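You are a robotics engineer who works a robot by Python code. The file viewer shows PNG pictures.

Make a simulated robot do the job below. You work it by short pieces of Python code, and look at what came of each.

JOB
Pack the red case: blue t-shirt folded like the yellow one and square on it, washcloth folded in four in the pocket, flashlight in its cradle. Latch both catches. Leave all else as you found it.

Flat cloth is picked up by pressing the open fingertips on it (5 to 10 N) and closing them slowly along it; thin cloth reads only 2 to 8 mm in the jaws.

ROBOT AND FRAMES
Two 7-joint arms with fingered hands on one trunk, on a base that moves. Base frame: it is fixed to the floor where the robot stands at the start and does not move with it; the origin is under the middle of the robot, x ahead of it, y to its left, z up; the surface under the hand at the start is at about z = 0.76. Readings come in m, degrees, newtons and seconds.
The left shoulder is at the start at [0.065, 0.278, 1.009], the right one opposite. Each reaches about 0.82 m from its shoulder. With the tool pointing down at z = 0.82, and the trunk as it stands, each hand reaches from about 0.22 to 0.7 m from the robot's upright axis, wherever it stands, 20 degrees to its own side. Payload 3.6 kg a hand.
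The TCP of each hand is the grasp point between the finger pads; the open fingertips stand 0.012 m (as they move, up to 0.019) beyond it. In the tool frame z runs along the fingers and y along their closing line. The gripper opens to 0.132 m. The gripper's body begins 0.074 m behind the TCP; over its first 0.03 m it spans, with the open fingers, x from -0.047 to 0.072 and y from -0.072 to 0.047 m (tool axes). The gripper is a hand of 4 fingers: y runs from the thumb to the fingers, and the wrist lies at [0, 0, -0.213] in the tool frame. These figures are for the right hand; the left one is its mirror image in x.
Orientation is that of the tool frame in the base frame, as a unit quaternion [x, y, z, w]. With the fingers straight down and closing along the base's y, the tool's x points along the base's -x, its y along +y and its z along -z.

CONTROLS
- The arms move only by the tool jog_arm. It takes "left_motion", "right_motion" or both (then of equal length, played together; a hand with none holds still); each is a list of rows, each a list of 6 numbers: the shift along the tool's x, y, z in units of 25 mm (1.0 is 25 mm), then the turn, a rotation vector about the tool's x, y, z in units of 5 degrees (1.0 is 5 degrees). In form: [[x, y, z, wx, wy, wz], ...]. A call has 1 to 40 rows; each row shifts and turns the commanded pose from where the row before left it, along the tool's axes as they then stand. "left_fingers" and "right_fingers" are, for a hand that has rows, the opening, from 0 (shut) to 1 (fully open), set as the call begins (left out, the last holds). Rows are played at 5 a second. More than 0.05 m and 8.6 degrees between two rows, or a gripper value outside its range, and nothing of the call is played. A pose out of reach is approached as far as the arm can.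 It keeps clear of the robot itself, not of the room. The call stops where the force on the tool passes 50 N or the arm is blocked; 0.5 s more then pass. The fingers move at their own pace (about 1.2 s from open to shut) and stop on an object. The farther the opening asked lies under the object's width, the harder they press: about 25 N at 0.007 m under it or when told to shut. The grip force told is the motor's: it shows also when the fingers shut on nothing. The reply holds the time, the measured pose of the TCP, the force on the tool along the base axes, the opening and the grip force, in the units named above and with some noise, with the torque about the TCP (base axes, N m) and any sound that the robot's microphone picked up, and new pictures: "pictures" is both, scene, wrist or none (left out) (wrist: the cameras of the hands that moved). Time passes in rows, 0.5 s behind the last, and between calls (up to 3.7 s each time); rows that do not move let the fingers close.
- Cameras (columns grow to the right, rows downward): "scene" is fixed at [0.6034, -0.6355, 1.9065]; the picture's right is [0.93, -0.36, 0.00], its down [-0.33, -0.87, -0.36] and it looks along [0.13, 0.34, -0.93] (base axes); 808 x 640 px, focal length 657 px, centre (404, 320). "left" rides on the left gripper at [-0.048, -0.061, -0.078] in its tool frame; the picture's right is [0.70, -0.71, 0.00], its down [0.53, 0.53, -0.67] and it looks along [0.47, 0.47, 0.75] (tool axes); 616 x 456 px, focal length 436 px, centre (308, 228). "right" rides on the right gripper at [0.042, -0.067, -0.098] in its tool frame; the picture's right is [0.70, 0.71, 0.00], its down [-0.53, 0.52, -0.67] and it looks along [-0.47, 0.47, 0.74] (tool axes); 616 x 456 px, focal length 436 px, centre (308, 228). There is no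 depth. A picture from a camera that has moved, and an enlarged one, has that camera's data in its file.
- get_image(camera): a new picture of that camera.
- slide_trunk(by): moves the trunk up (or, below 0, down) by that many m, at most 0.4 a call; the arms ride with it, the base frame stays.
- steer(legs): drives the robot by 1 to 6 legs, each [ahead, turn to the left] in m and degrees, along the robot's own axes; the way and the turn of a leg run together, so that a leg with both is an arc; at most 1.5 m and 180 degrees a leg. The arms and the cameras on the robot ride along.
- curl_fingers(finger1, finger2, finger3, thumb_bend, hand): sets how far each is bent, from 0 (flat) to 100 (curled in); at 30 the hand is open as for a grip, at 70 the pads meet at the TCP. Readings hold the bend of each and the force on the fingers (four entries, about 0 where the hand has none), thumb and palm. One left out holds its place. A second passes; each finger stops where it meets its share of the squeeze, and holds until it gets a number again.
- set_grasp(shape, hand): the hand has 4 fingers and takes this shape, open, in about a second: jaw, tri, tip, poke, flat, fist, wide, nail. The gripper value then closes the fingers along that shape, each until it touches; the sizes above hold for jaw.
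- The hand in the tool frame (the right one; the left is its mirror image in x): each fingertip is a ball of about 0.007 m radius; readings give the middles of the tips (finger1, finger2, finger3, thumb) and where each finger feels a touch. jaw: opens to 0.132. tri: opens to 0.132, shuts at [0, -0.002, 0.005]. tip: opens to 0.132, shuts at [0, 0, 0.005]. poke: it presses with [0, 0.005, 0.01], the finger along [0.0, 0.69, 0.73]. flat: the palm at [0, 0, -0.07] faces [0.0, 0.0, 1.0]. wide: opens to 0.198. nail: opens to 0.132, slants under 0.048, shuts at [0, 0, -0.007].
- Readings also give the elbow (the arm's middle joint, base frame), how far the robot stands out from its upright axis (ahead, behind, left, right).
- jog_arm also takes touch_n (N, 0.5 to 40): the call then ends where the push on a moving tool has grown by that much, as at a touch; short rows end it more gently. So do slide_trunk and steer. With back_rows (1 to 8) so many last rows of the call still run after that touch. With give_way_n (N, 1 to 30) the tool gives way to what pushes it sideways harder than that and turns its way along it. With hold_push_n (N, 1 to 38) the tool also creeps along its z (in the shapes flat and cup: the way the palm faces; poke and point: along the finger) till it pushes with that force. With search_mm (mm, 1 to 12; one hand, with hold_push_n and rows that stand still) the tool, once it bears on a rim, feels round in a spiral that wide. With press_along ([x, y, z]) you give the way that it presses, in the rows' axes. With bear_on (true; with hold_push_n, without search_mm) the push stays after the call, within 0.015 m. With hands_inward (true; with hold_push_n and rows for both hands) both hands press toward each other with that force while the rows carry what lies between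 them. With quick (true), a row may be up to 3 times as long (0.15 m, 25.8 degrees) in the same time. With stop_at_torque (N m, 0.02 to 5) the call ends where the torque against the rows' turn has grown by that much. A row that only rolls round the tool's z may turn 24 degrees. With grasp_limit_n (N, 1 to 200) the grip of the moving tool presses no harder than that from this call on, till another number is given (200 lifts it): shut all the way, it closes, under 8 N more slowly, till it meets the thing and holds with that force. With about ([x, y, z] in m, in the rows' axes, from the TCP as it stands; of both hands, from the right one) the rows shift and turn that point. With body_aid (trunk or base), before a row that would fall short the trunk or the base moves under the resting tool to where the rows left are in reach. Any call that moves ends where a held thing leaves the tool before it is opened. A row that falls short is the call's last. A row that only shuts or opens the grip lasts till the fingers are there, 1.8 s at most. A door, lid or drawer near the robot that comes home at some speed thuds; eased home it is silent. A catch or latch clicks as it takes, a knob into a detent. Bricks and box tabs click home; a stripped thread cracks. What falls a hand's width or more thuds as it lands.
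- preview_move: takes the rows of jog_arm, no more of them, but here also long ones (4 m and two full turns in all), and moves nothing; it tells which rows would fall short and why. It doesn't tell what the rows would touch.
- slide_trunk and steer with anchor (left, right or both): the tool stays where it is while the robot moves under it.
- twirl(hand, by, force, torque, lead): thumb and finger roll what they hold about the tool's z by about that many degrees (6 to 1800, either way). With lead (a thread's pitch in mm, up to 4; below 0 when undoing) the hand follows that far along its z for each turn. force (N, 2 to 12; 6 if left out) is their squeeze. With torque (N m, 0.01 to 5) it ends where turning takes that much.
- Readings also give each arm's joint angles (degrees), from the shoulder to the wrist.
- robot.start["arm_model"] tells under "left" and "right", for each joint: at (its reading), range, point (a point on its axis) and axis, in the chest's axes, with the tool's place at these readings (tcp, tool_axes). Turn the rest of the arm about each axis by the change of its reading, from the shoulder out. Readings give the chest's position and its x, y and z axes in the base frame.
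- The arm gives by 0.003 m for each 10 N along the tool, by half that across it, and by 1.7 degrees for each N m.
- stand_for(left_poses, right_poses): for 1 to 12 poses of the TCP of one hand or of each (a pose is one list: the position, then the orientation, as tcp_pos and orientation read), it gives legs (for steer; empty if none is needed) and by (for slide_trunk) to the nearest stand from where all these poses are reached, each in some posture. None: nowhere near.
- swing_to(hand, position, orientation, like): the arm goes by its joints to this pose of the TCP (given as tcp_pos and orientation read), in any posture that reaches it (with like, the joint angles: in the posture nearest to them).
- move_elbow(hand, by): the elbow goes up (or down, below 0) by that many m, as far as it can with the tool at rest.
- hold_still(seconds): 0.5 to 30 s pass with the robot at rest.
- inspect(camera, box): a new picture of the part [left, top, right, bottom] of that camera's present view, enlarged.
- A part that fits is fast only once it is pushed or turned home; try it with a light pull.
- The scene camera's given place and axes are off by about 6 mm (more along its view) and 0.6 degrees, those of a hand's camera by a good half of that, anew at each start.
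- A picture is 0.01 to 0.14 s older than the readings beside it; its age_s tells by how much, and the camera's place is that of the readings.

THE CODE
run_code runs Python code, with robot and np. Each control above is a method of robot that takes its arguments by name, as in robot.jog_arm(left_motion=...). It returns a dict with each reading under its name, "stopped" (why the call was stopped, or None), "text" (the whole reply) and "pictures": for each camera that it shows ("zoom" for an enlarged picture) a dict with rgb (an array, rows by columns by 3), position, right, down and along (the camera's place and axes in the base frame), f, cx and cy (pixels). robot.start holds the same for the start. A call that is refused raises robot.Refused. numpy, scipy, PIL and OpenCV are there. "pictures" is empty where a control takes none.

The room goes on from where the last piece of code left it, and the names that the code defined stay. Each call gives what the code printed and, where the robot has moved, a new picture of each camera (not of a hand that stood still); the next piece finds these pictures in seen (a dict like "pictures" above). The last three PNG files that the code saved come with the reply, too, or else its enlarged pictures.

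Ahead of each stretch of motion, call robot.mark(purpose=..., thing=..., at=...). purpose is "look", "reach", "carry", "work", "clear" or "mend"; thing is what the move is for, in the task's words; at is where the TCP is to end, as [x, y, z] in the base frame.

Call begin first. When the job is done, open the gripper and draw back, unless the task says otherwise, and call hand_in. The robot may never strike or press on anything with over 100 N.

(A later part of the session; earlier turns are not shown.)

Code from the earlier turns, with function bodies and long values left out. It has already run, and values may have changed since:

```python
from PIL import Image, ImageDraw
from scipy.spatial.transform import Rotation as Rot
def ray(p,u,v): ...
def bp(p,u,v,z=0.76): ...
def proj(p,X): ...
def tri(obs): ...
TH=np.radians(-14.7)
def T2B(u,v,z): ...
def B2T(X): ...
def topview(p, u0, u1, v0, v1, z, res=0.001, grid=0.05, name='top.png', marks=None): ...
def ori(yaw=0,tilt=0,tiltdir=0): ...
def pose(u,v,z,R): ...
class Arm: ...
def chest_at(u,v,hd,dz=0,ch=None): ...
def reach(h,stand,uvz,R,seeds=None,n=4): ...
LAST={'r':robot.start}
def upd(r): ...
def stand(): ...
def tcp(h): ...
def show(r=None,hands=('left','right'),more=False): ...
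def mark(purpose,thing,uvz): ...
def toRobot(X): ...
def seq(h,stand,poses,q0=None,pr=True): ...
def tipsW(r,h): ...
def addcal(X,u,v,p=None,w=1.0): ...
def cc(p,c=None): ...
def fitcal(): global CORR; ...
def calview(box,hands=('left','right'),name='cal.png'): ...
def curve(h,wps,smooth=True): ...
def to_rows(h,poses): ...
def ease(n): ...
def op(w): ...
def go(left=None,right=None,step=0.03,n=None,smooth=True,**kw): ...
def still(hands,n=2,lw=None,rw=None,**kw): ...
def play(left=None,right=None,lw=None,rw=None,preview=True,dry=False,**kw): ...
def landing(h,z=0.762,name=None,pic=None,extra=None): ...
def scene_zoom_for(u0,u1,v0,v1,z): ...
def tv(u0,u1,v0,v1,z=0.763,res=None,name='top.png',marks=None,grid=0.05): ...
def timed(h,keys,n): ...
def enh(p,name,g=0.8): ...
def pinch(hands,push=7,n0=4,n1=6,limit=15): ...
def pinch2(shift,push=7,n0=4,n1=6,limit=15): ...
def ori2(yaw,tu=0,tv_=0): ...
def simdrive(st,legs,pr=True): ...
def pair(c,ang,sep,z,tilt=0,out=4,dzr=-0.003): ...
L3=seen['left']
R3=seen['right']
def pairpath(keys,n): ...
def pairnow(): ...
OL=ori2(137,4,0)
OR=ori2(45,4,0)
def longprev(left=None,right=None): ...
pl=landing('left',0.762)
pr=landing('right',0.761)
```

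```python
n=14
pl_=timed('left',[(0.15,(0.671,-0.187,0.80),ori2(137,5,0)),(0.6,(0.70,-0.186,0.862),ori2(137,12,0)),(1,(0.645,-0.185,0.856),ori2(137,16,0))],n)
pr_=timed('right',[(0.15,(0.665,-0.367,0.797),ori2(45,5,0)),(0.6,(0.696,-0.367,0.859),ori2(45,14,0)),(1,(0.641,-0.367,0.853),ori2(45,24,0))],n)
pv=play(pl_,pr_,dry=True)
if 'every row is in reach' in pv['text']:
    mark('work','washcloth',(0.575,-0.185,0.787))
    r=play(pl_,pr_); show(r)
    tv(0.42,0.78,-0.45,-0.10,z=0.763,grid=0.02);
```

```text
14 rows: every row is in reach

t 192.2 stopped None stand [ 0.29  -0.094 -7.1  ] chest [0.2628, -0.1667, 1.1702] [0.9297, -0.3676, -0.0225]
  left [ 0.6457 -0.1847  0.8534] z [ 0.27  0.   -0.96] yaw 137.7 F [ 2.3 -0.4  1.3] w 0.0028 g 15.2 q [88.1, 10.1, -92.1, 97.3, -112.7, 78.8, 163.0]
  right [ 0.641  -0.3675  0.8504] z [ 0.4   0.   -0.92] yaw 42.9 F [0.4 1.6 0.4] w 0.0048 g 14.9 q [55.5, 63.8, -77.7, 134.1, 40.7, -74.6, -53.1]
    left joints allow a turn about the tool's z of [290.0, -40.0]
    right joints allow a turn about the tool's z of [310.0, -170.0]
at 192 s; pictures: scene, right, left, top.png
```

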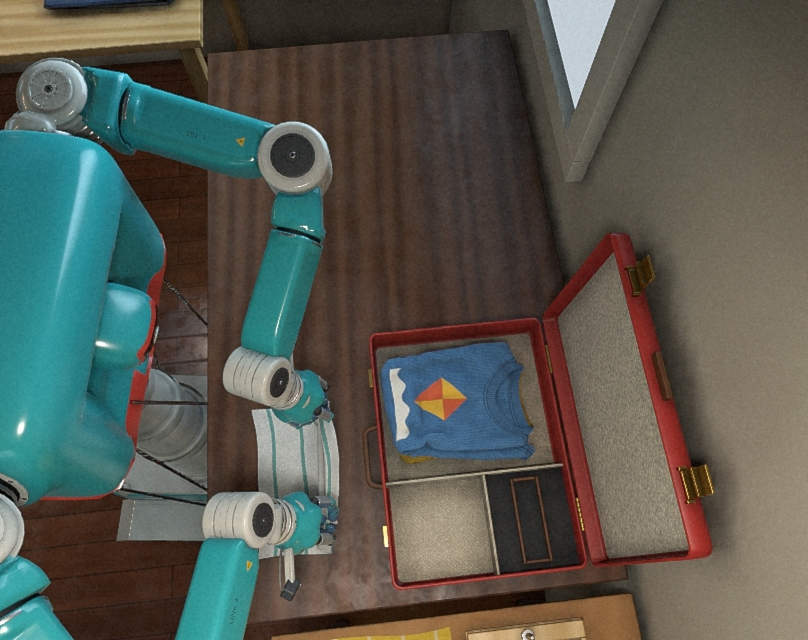

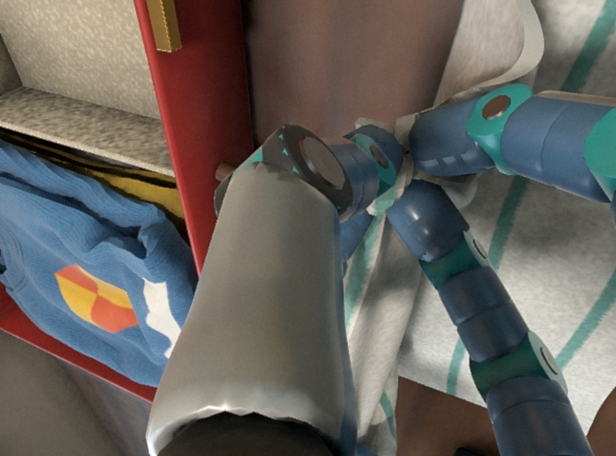

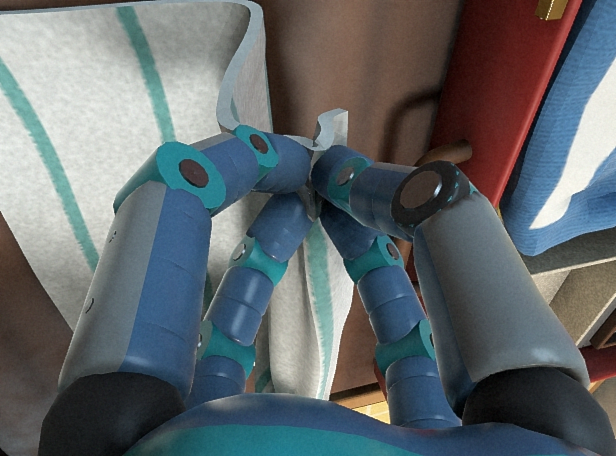

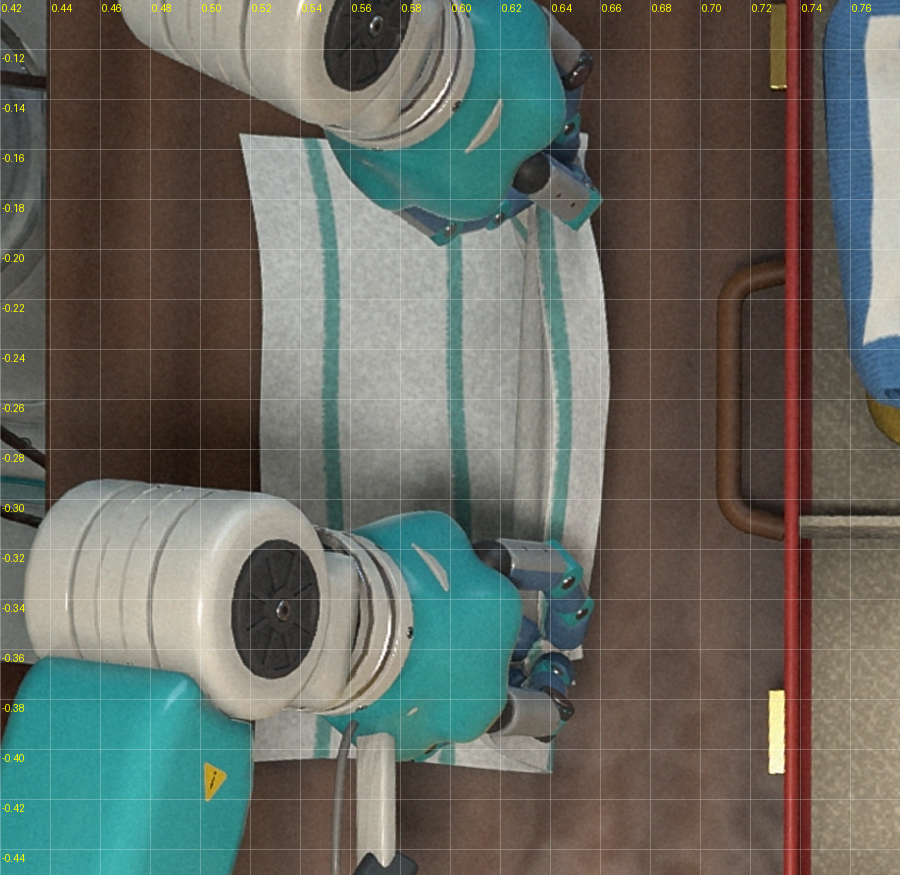

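```python
n=9
pl_=timed('left',[(0.5,(0.608,-0.188,0.83),ori2(127,16,0)),(1,(0.573,-0.190,0.792),ori2(118,16,0))],n)
pr_=timed('right',[(0.5,(0.606,-0.369,0.827),ori2(45,29,0)),(1,(0.572,-0.371,0.789),ori2(45,33,0))],n)
pv=play(pl_,pr_,dry=True)
if 'every row is in reach' in pv['text']:
    r=play(pl_,pr_); show(r)
    tv(0.42,0.78,-0.45,-0.10,z=0.768,grid=0.02);
```

```text
9 rows: every row is in reach

t 198.0 stopped None stand [ 0.29  -0.094 -7.1  ] chest [0.2627, -0.1667, 1.1698] [0.9297, -0.3677, -0.0225]
  left [ 0.5736 -0.1902  0.7919] z [ 0.28 -0.   -0.96] yaw 119.2 F [2.5 0.2 1.6] w 0.0026 g 15.1 q [85.5, 0.5, -100.9, 98.3, -118.5, 76.3, 158.2]
  right [ 0.5721 -0.3707  0.7895] z [ 0.54 -0.   -0.84] yaw 40.2 F [0.4 1.3 0.6] w 0.0044 g 15.3 q [38.0, 63.0, -86.2, 140.0, 5.5, -76.7, -43.4]
    left joints allow a turn about the tool's z of [50.0, -50.0]
    right joints allow a turn about the tool's z of [280.0, -180.0]
at 198 s; pictures: scene, right, left, top.png
```

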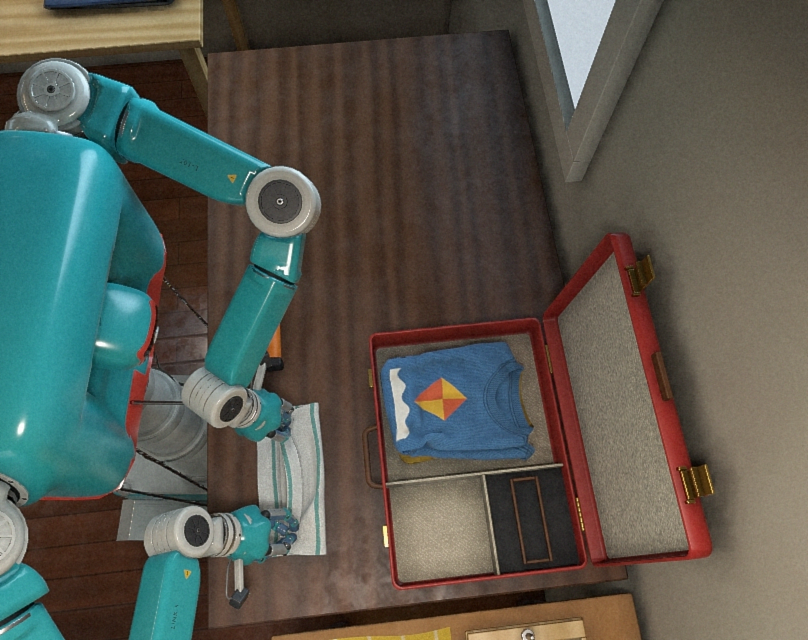

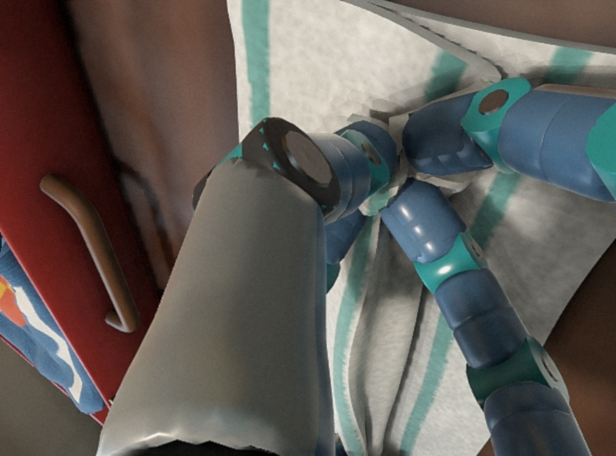

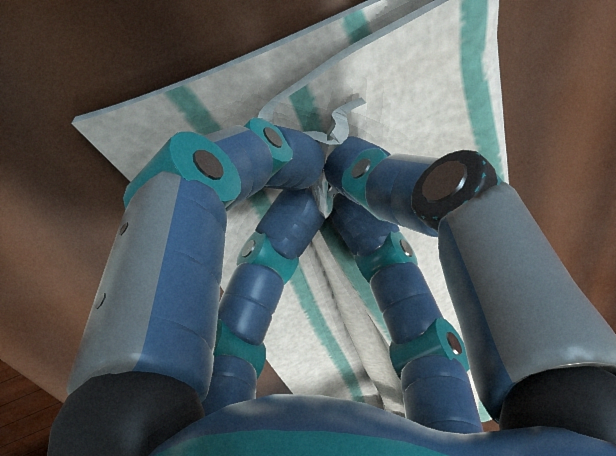

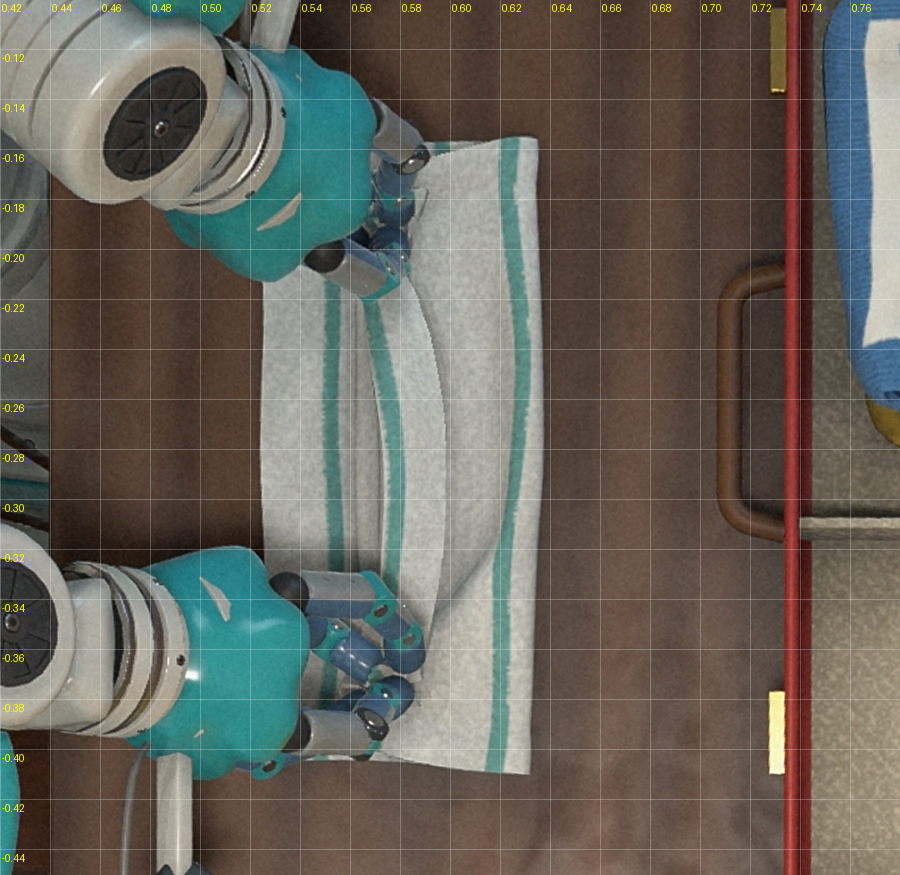

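```python
r=go([((0.598,-0.190,0.789),ori2(122,18,0))],[((0.597,-0.371,0.787),ori2(45,36,0))],step=0.01); show(r)
tv(0.42,0.78,-0.45,-0.10,z=0.768,grid=0.02);
```

```text
t 201.5 stopped None stand [ 0.29  -0.094 -7.1  ] chest [0.2626, -0.1666, 1.1698] [0.9297, -0.3677, -0.0223]
  left [ 0.5969 -0.1898  0.7892] z [ 0.31  0.   -0.95] yaw 123.4 F [ 1.9 -0.5  1.9] w 0.0028 g 14.9 q [85.0, 1.6, -101.2, 96.1, -120.0, 76.0, 159.5]
  right [ 0.5964 -0.3715  0.7864] z [ 0.59  0.   -0.81] yaw 39.0 F [-0.2  1.4  0.7] w 0.0044 g 15.0 q [38.2, 62.2, -85.3, 136.4, 3.4, -73.7, -43.2]
    left joints allow a turn about the tool's z of [60.0, -50.0]
    right joints allow a turn about the tool's z of [270.0, -180.0]
at 201 s; pictures: scene, right, left, top.png
```

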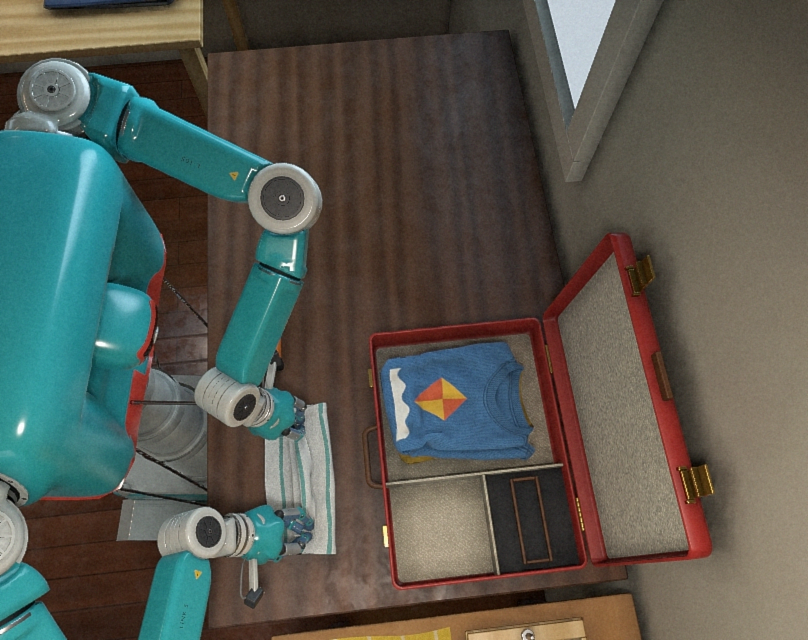

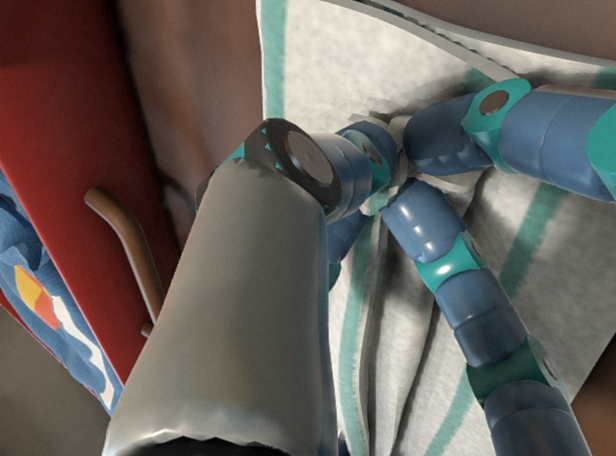

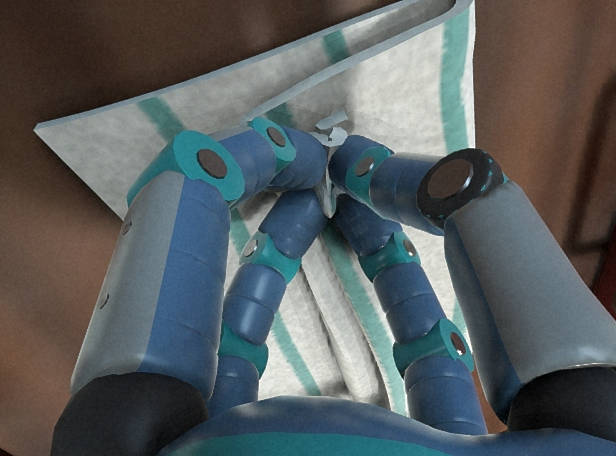

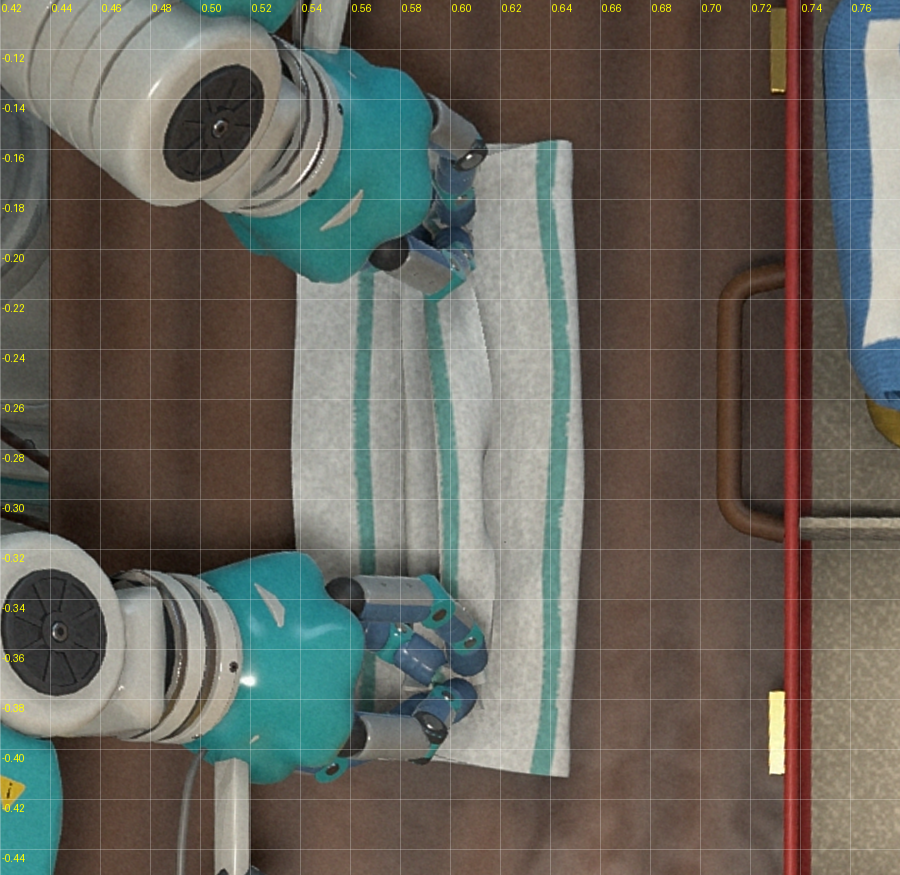

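```python
mark('mend','washcloth',(0.615,-0.19,0.80))
n=10
pl_=timed('left',[(0.25,(0.603,-0.190,0.815),ori2(123,18,0)),(0.65,(0.645,-0.190,0.84),ori2(124,18,0)),(1,(0.622,-0.190,0.807),ori2(124,20,0))],n)
pr_=timed('right',[(0.25,(0.602,-0.371,0.812),ori2(45,36,0)),(0.65,(0.646,-0.371,0.837),ori2(45,36,0)),(1,(0.623,-0.371,0.804),ori2(45,38,0))],n)
r=play(pl_,pr_); show(r)
tv(0.42,0.78,-0.45,-0.10,z=0.768,grid=0.02);
```

```text
t 204.0 stopped None stand [ 0.29  -0.094 -7.1  ] chest [0.2628, -0.1667, 1.1705] [0.9297, -0.3677, -0.0223]
  left [ 0.6225 -0.1897  0.8063] z [ 0.34  0.   -0.94] yaw 125.5 F [ 2.4 -0.1  1.5] w 0.0028 g 15.1 q [86.7, 3.7, -99.8, 95.8, -119.6, 76.4, 158.8]
  right [ 0.6232 -0.3709  0.804 ] z [ 0.61 -0.01 -0.79] yaw 37.9 F [0.3 1.3 0.1] w 0.0044 g 15.2 q [42.0, 62.0, -84.0, 135.5, 6.4, -73.8, -43.4]
    left joints allow a turn about the tool's z of [80.0, -50.0]
    right joints allow a turn about the tool's z of [270.0, -180.0]
at 204 s; pictures: scene, right, left, top.png
```

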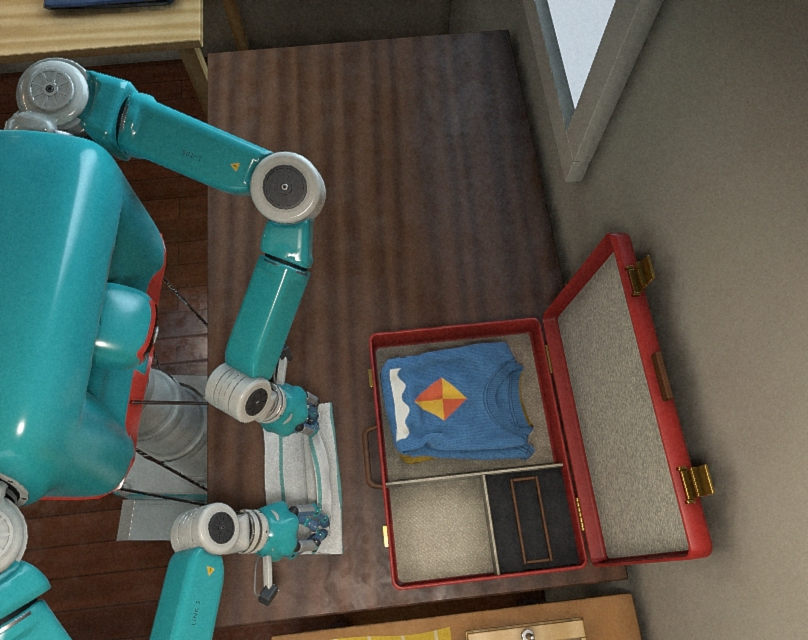

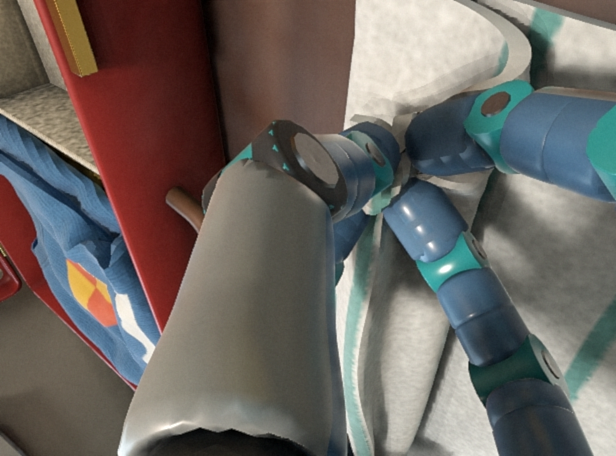

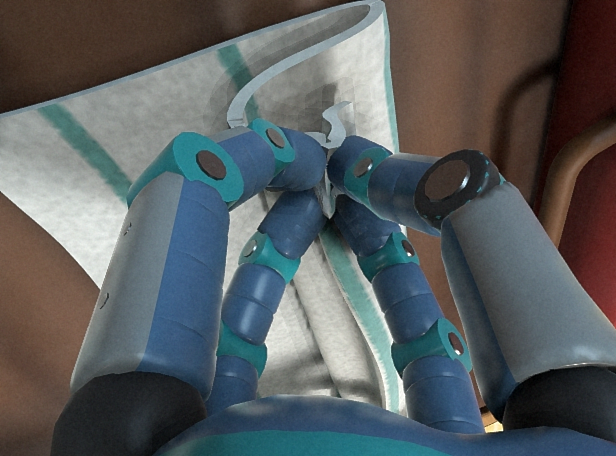

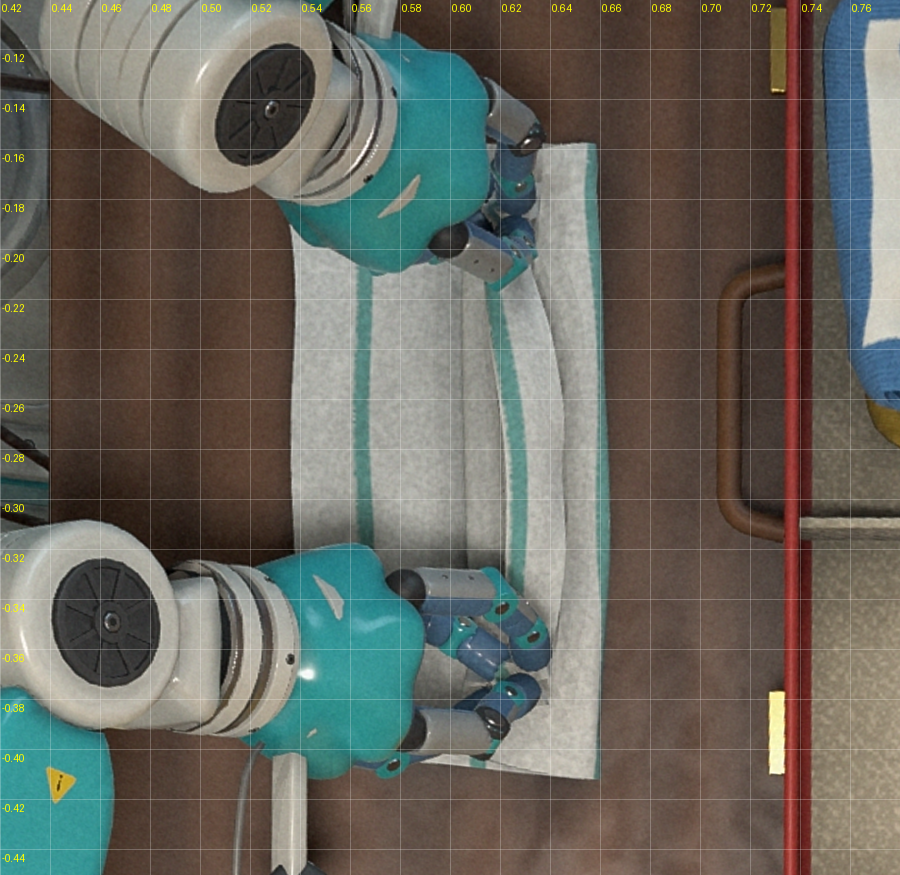

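```python
r=go([((0.621,-0.190,0.794),ori2(124,18,0))],[((0.622,-0.371,0.793),ori2(45,34,0))],n=2)
mark('clear','washcloth',(0.56,-0.15,0.86))
n=14
pl_=timed('left',[(0.1,(0.620,-0.190,0.795),ori2(123,16,0)),(0.3,(0.605,-0.191,0.789),ori2(120,6,0)),(0.72,(0.53,-0.191,0.786),ori2(112,-4,0)),(1,(0.535,-0.16,0.845),ori2(108,-3,0))],n)
pr_=timed('right',[(0.1,(0.620,-0.371,0.797),ori2(45,31,0)),(0.3,(0.605,-0.372,0.790),ori2(45,14,0)),(0.72,(0.53,-0.372,0.784),ori2(45,0,0)),(1,(0.54,-0.385,0.845),ori2(45,0,0))],n)
pv=play(pl_,pr_,dry=True)
if 'every row is in reach' in pv['text']:
    r=play(pl_,pr_,lw=0.048,rw=0.048); show(r)
    tv(0.42,0.78,-0.45,-0.10,z=0.768,grid=0.02);
```

```text
14 rows: every row is in reach

t 208.4 stopped None stand [ 0.29  -0.094 -7.1  ] chest [0.263, -0.1667, 1.1691] [0.9297, -0.3677, -0.0227]
  left [ 0.5349 -0.1601  0.8452] z [-0.05 -0.   -1.  ] yaw 108.2 F [1.7 0.7 0.9] w 0.0478 g 0.1 q [85.6, 11.7, -91.7, 108.3, -100.5, 73.4, 139.6]
  right [ 0.5408 -0.3853  0.8452] z [-0.   -0.01 -1.  ] yaw 45.2 F [ 0.4 -0.3 -0.3] w 0.0476 g 0.0 q [57.8, 69.2, -79.7, 138.3, 66.1, -77.2, -58.4]
    left joints allow a turn about the tool's z of [310.0, -30.0]
    right joints allow a turn about the tool's z of [250.0, -120.0]
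at 208 s; pictures: scene, right, left, top.png
```

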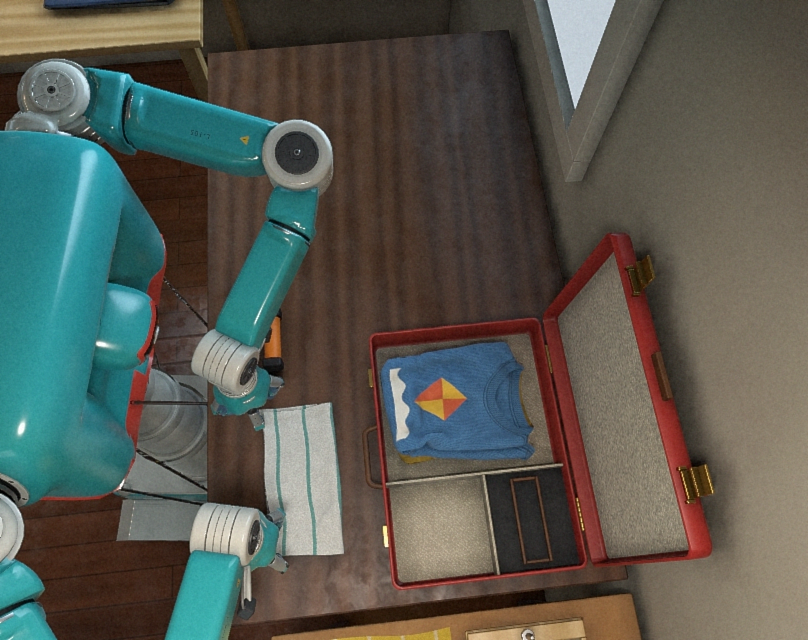

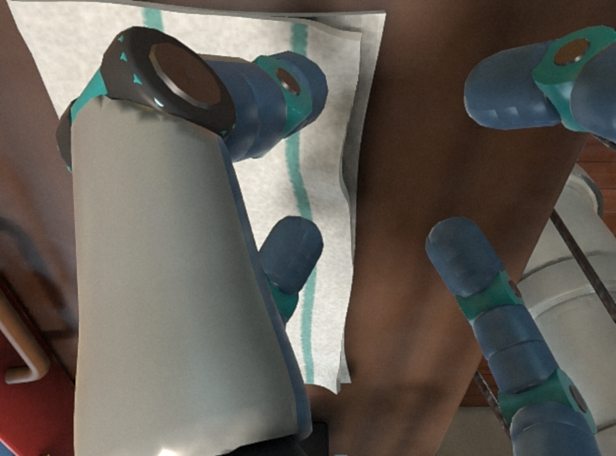

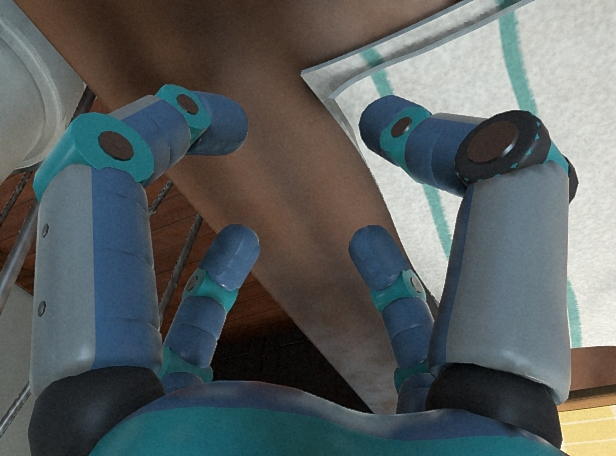

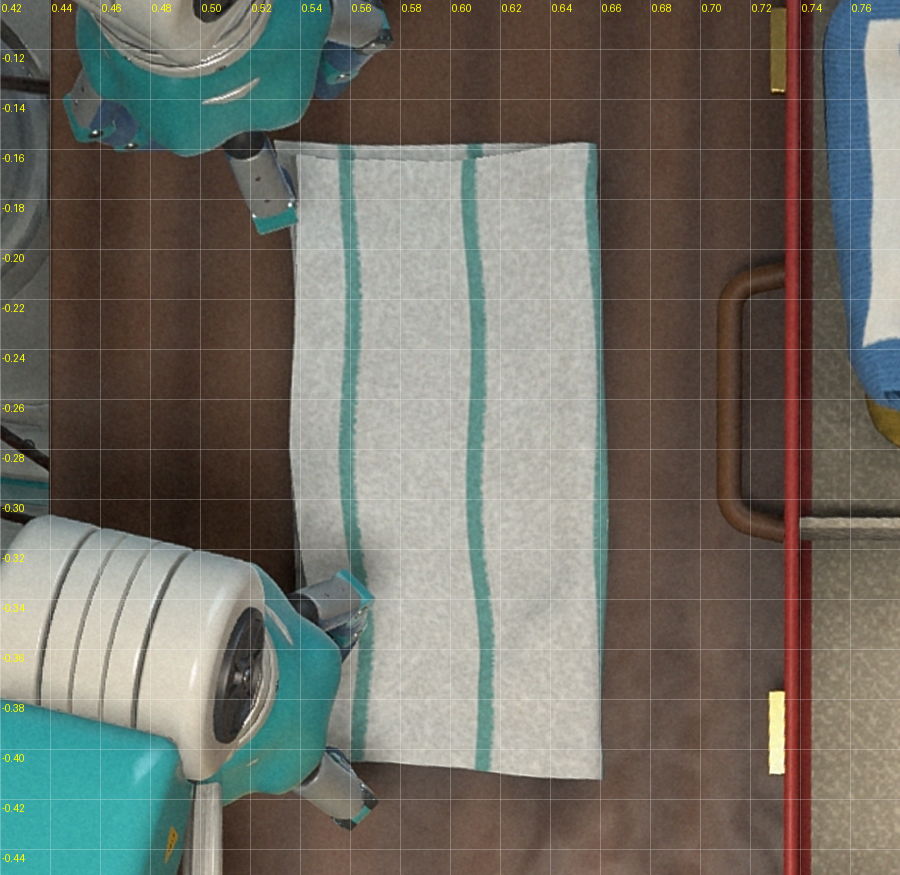

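```python
GR=np.array([0.597,-0.186]); OR=ori(-45)
n=14
pl_=timed('left',[(0.35,(0.57,-0.05,0.885),ori2(120,0,0)),(1,(0.61,0.03,0.92),ori2(135,0,-10))],n)
pr_=timed('right',[(0.35,(0.565,-0.32,0.845),ori(12)),(0.75,(0.594,-0.205,0.825),ori(-36)),(1,(*GR,0.788),OR)],n)
pv=play(pl_,pr_,dry=True)
if 'every row is in reach' in pv['text']:
    mark('reach','washcloth',(*GR,0.777))
    r=play(pl_,pr_,rw=0.044); show(r)
    pr=landing('right',0.765)
```

```text
Traceback (most recent call last):
  File "code97", line 6, in <module>
    pv=play(pl_,pr_,dry=True)
  File "code18", line 7, in play
    v=np.array(v); assert np.linalg.norm(v[:,:3],axis=1).max()<2 and np.linalg.norm(v[:,3:],axis=1).max()<1.72,(k,np.linalg.norm(v[:,:3],axis=1).max(),np.linalg.norm(v[:,3:],axis=1).max())
                          ^^^^^^^^^^^^^^^^^^^^^^^^^^^^^^^^^^^^^^^^^^^^^^^^^^^^^^^^^^^^^^^^^^^^^^^^^^^^^^^^^^^^
AssertionError: ('right_motion', np.float64(1.1819761664410295), np.float64(1.9672131147540983))
at 208 s; pictures: none, as the robot has not moved
```

```python
n=17
pl_=timed('left',[(0.35,(0.57,-0.05,0.885),ori2(120,0,0)),(1,(0.61,0.03,0.92),ori2(135,0,-10))],n)
pr_=timed('right',[(0.35,(0.565,-0.32,0.845),ori(12)),(0.8,(0.594,-0.20,0.822),ori(-34)),(1,(*GR,0.788),OR)],n)
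pv=play(pl_,pr_,dry=True)
if 'every row is in reach' in pv['text']:
    mark('reach','washcloth',(*GR,0.777))
    r=play(pl_,pr_,rw=0.044); show(r)
    pr=landing('right',0.765)
```

```text
17 rows: every row is in reach

t 212.2 stopped None stand [ 0.29  -0.094 -7.1  ] chest [0.263, -0.1665, 1.1699] [0.9297, -0.3677, -0.0226]
  left [0.6112 0.0307 0.9193] z [-0.   -0.18 -0.98] yaw 134.8 F [2.  0.8 1.1] w 0.0478 g 0.0 q [82.0, 62.1, -87.7, 137.9, -100.2, 64.8, 145.9]
  right [ 0.5972 -0.185   0.7888] z [-0. -0. -1.] yaw -45.2 F [-0.  -0.3  0.1] w 0.0428 g 0.1 q [54.4, 24.4, -74.2, 109.1, 56.8, -92.2, 39.5]
    left joints allow a turn about the tool's z of [320.0, -30.0]
    right joints allow a turn about the tool's z of [150.0, -230.0]
at 212 s; pictures: scene, right, left, right_land.png
```

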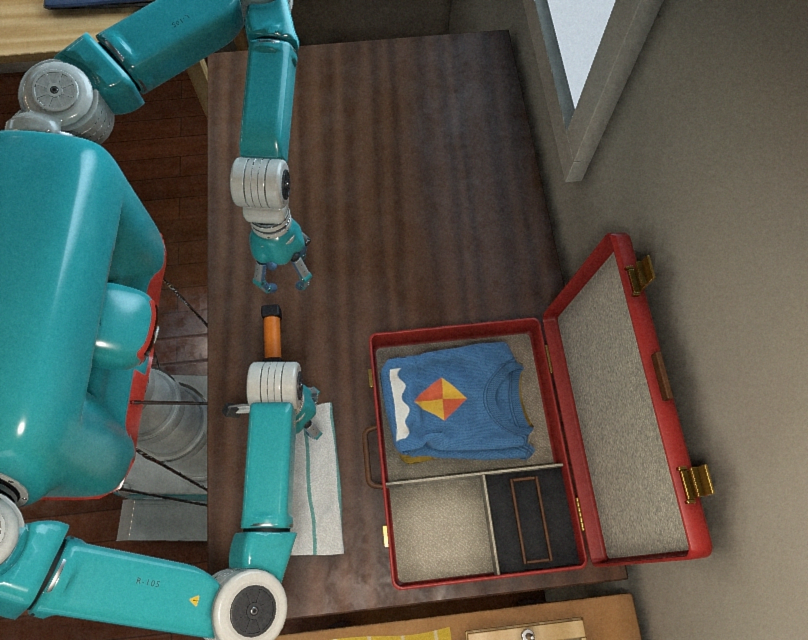

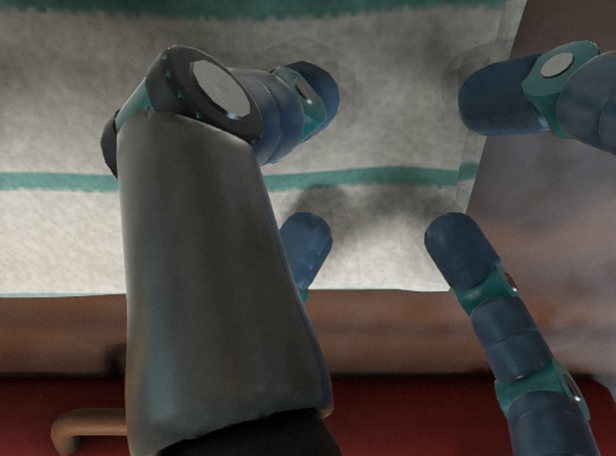

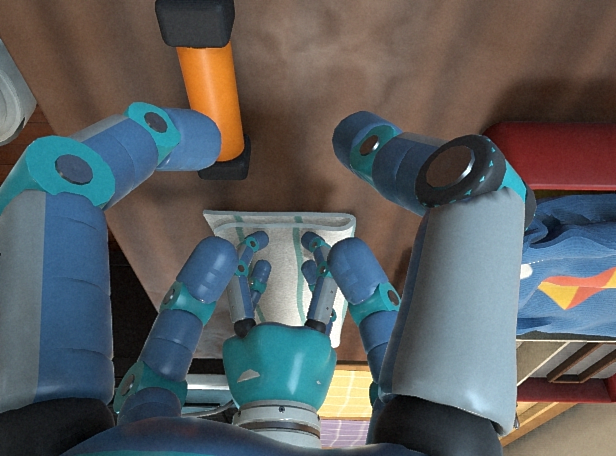

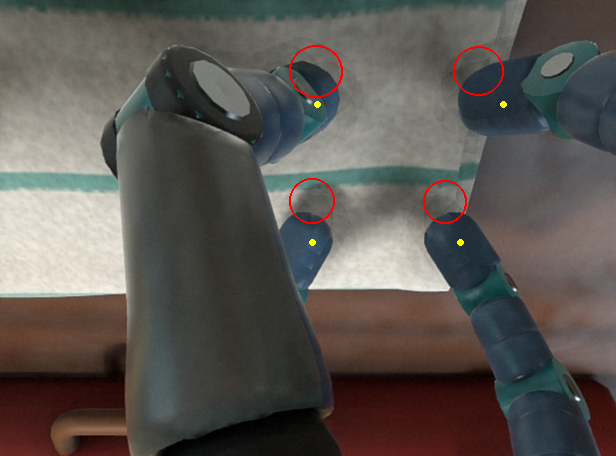

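```python
r=go(right=[((0.597,-0.186,0.779),OR)],n=2)
mark('work','washcloth',(0.598,-0.281,0.852))
pinch2({'right':(0.0,-0.011)},push=8,limit=15)
pr_=timed('right',[(0.25,(0.597,-0.21,0.80),ori2(-45,0,4)),(1,(0.598,-0.278,0.85),ori2(-45,0,22))],9)
r=play(right=pr_); show(r,('right',),more=True)
zl=robot.inspect(camera='left',box=[170,170,400,360])['pictures']['zoom']
tv(0.42,0.78,-0.45,-0.10,z=0.768,grid=0.02); Image.fromarray(zl['rgb']).save('a.png')
```

```text
t 213.8 stopped None stand [ 0.29  -0.094 -7.1  ] chest [0.2626, -0.1664, 1.17] [0.9297, -0.3677, -0.0221]
  right [ 0.5969 -0.1859  0.7771] z [ 0.01  0.01 -1.  ] yaw -44.6 F [-0.7 -0.4  6.6] w 0.0456 g 0.0 q [53.3, 24.6, -75.3, 108.4, 55.1, -90.4, 38.5]
t 215.5 stopped None stand [ 0.29  -0.094 -7.1  ] chest [0.2627, -0.1661, 1.1699] [0.9297, -0.3677, -0.0221]
  right [ 0.5973 -0.1961  0.7782] z [ 0.01  0.01 -1.  ] yaw -44.6 F [0.3 1.4 8.7] w 0.0132 g 6.7 q [53.0, 26.5, -75.0, 109.9, 55.1, -90.0, 37.9]
t 215.9 stopped None stand [ 0.29  -0.094 -7.1  ] chest [0.2627, -0.1663, 1.1699] [0.9297, -0.3677, -0.0222]
  right [ 0.5972 -0.1966  0.7769] z [ 0.01  0.01 -1.  ] yaw -44.6 F [0.5 0.1 6.7] w 0.013 g 14.9 q [52.9, 26.5, -75.1, 109.7, 55.1, -89.9, 37.9]
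     bend [66.0, 67.0, 66.0, 66.0] ff [0.0, 0.0, 0.1, 0.0, 0.1, 0.0] tips [[0.0142, 0.0002, 0.0046], [0.0001, 0.0119, 0.005], [-0.014, -0.0004, 0.0057], [0.0004, -0.0096, 0.0039]] elbow [ 0.537 -0.483  1.005]
t 218.1 stopped None stand [ 0.29  -0.094 -7.1  ] chest [0.2631, -0.1665, 1.1699] [0.9297, -0.3677, -0.0226]
  right [ 0.5978 -0.2782  0.8481] z [ 0.    0.37 -0.93] yaw -47.4 F [-0.4 -0.2 -0.5] w 0.0132 g 15.0 q [43.3, 53.7, -57.9, 125.4, 71.9, -73.0, 21.1]
     bend [66.0, 67.0, 67.0, 66.0] ff [0.0, 0.1, 0.1, 0.1, 0.0, 0.1] tips [[0.0127, -0.0001, 0.0051], [0.0001, 0.0119, 0.005], [-0.0118, 0.0001, 0.0038], [-0.0006, -0.0104, 0.0032]] elbow [ 0.459 -0.611  1.046]
    right joints allow a turn about the tool's z of [170.0, -200.0]
at 218 s; pictures: scene, right, top.png, a.png
```

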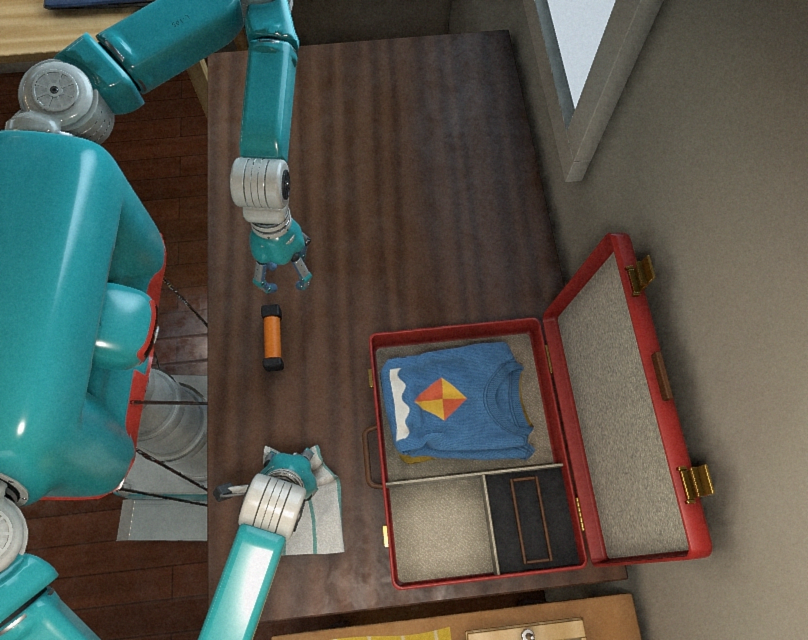

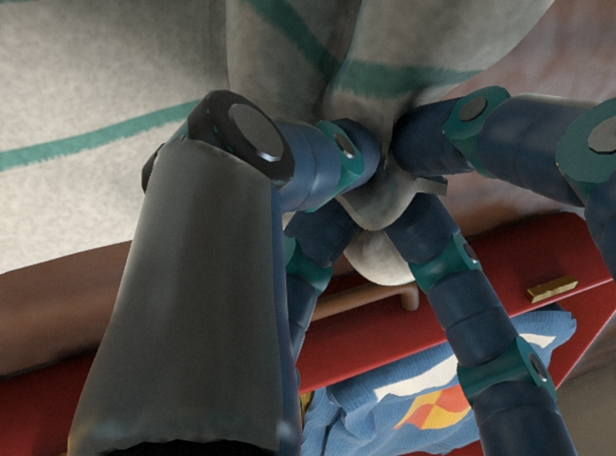

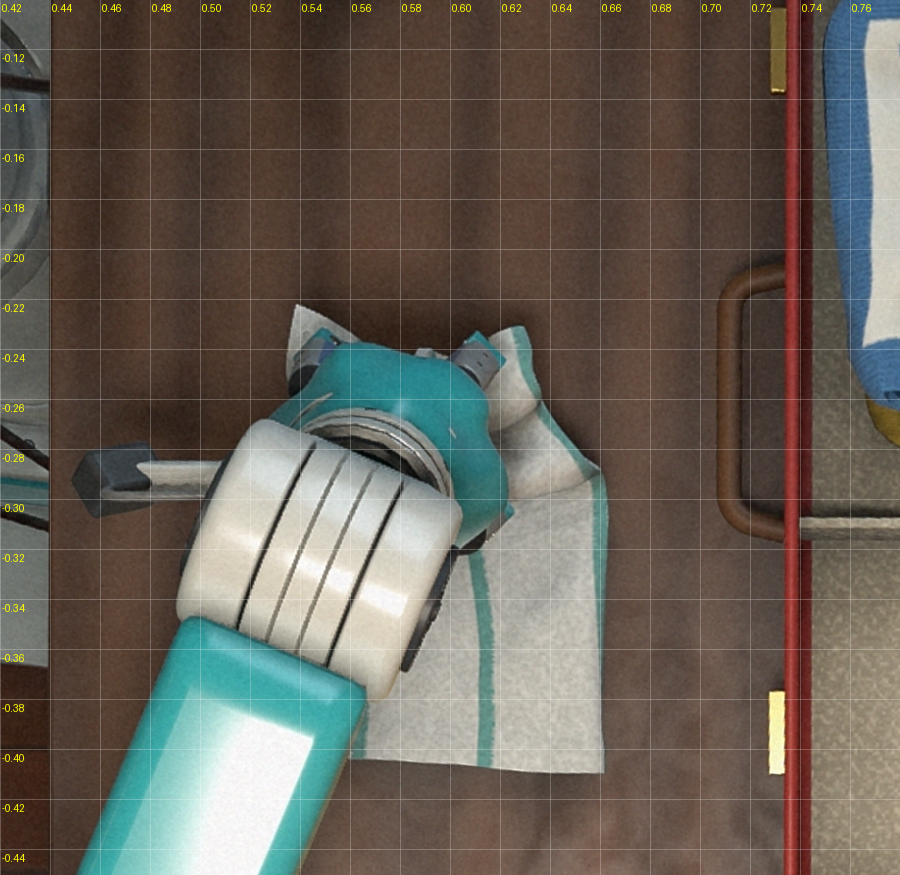

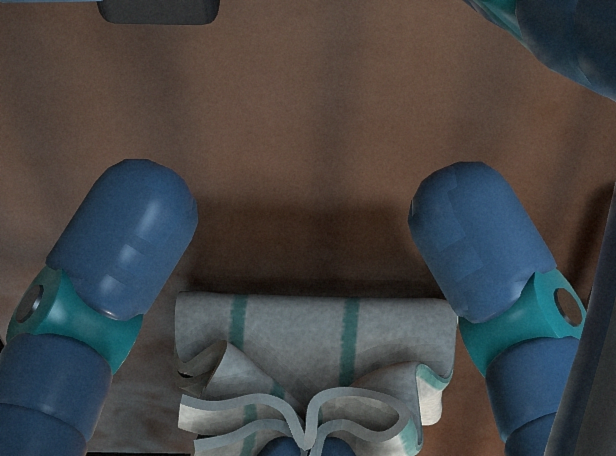

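```python
print(stand(), tcp('left')[0], tcp('right')[0])
tv(0.48,0.74,-0.48,-0.12,z=0.765)
p=robot.get_image(camera='left')['pictures']['left']
from PIL import Image
Image.fromarray(p['rgb']).resize((1232,912)).save('l.png')
p=robot.get_image(camera='scene')['pictures']['scene']
Image.fromarray(p['rgb']).save('s.png')
```

```text
[ 0.2898 -0.094  -7.1   ] [0.6113 0.0307 0.9193] [ 0.5978 -0.2782  0.8481]
at 218 s; pictures: top.png, l.png, s.png
```

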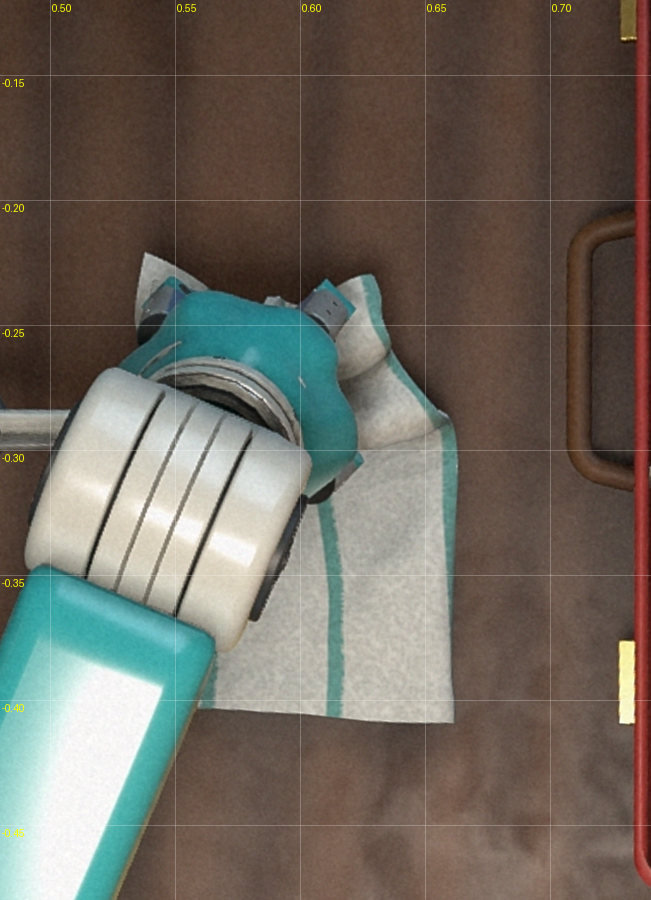

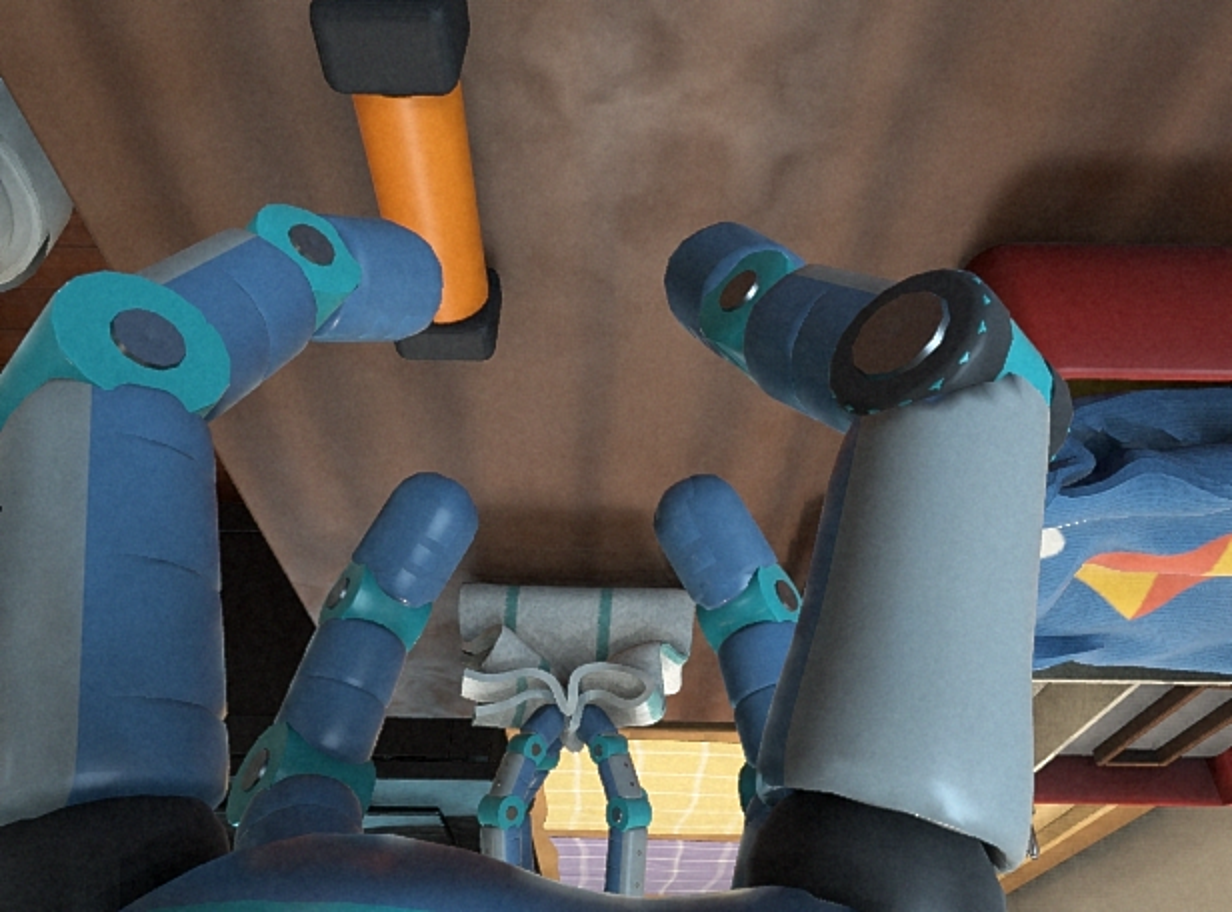

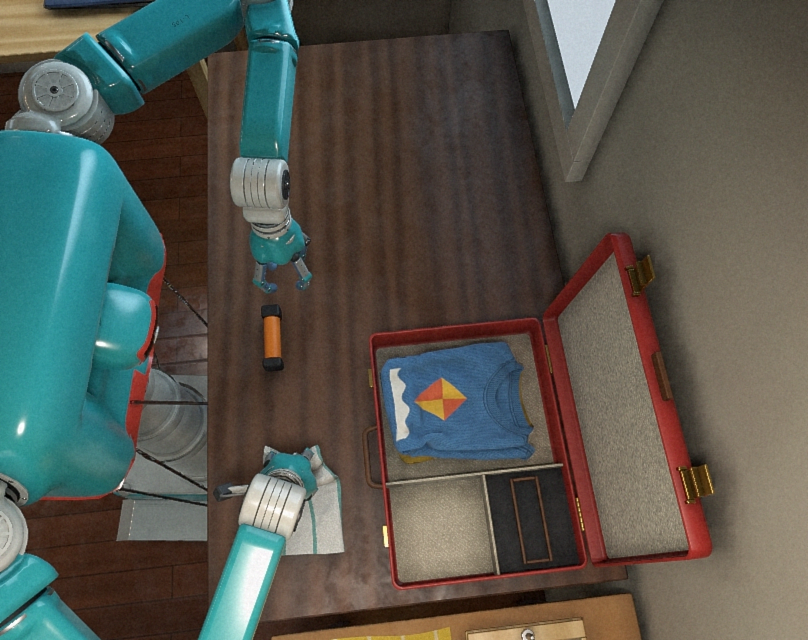

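```python
mark('work','washcloth',(0.598,-0.322,0.808))
ps=timed('right',[(0.5,(0.598,-0.304,0.833),ori2(-45,0,29)),(1,(0.598,-0.322,0.808),ori2(-45,0,36))],7)
r=play(right=ps); show(r,['right'],more=True)
tv(0.48,0.74,-0.48,-0.16,z=0.765)
p=robot.get_image(camera='left')['pictures']['left']
z=robot.inspect(camera='left',box=[200,260,380,400])['pictures']['zoom']
Image.fromarray(z['rgb']).save('l.png')
pr=robot.get_image(camera='right')['pictures']['right']; Image.fromarray(pr['rgb']).save('r.png')
```

```text
t 219.8 stopped None stand [ 0.29  -0.094 -7.1  ] chest [0.2627, -0.1666, 1.1699] [0.9297, -0.3677, -0.0223]
  right [ 0.5975 -0.3221  0.8079] z [-0.    0.59 -0.81] yaw -51.2 F [-0.2  0.   0.3] w 0.0132 g 15.3 q [29.8, 61.4, -52.8, 116.1, 86.9, -56.3, -6.9]
     bend [66.0, 67.0, 67.0, 66.0] ff [0.1, 0.2, 0.0, 0.0, 0.0, 0.0] tips [[0.0127, -0.0001, 0.0051], [-0.0001, 0.012, 0.0052], [-0.0118, 0.0001, 0.0038], [-0.0006, -0.0104, 0.0032]] elbow [ 0.392 -0.642  1.039]
    right joints allow a turn about the tool's z of [180.0, -160.0]
at 220 s; pictures: scene, right, top.png, l.png, r.png
```

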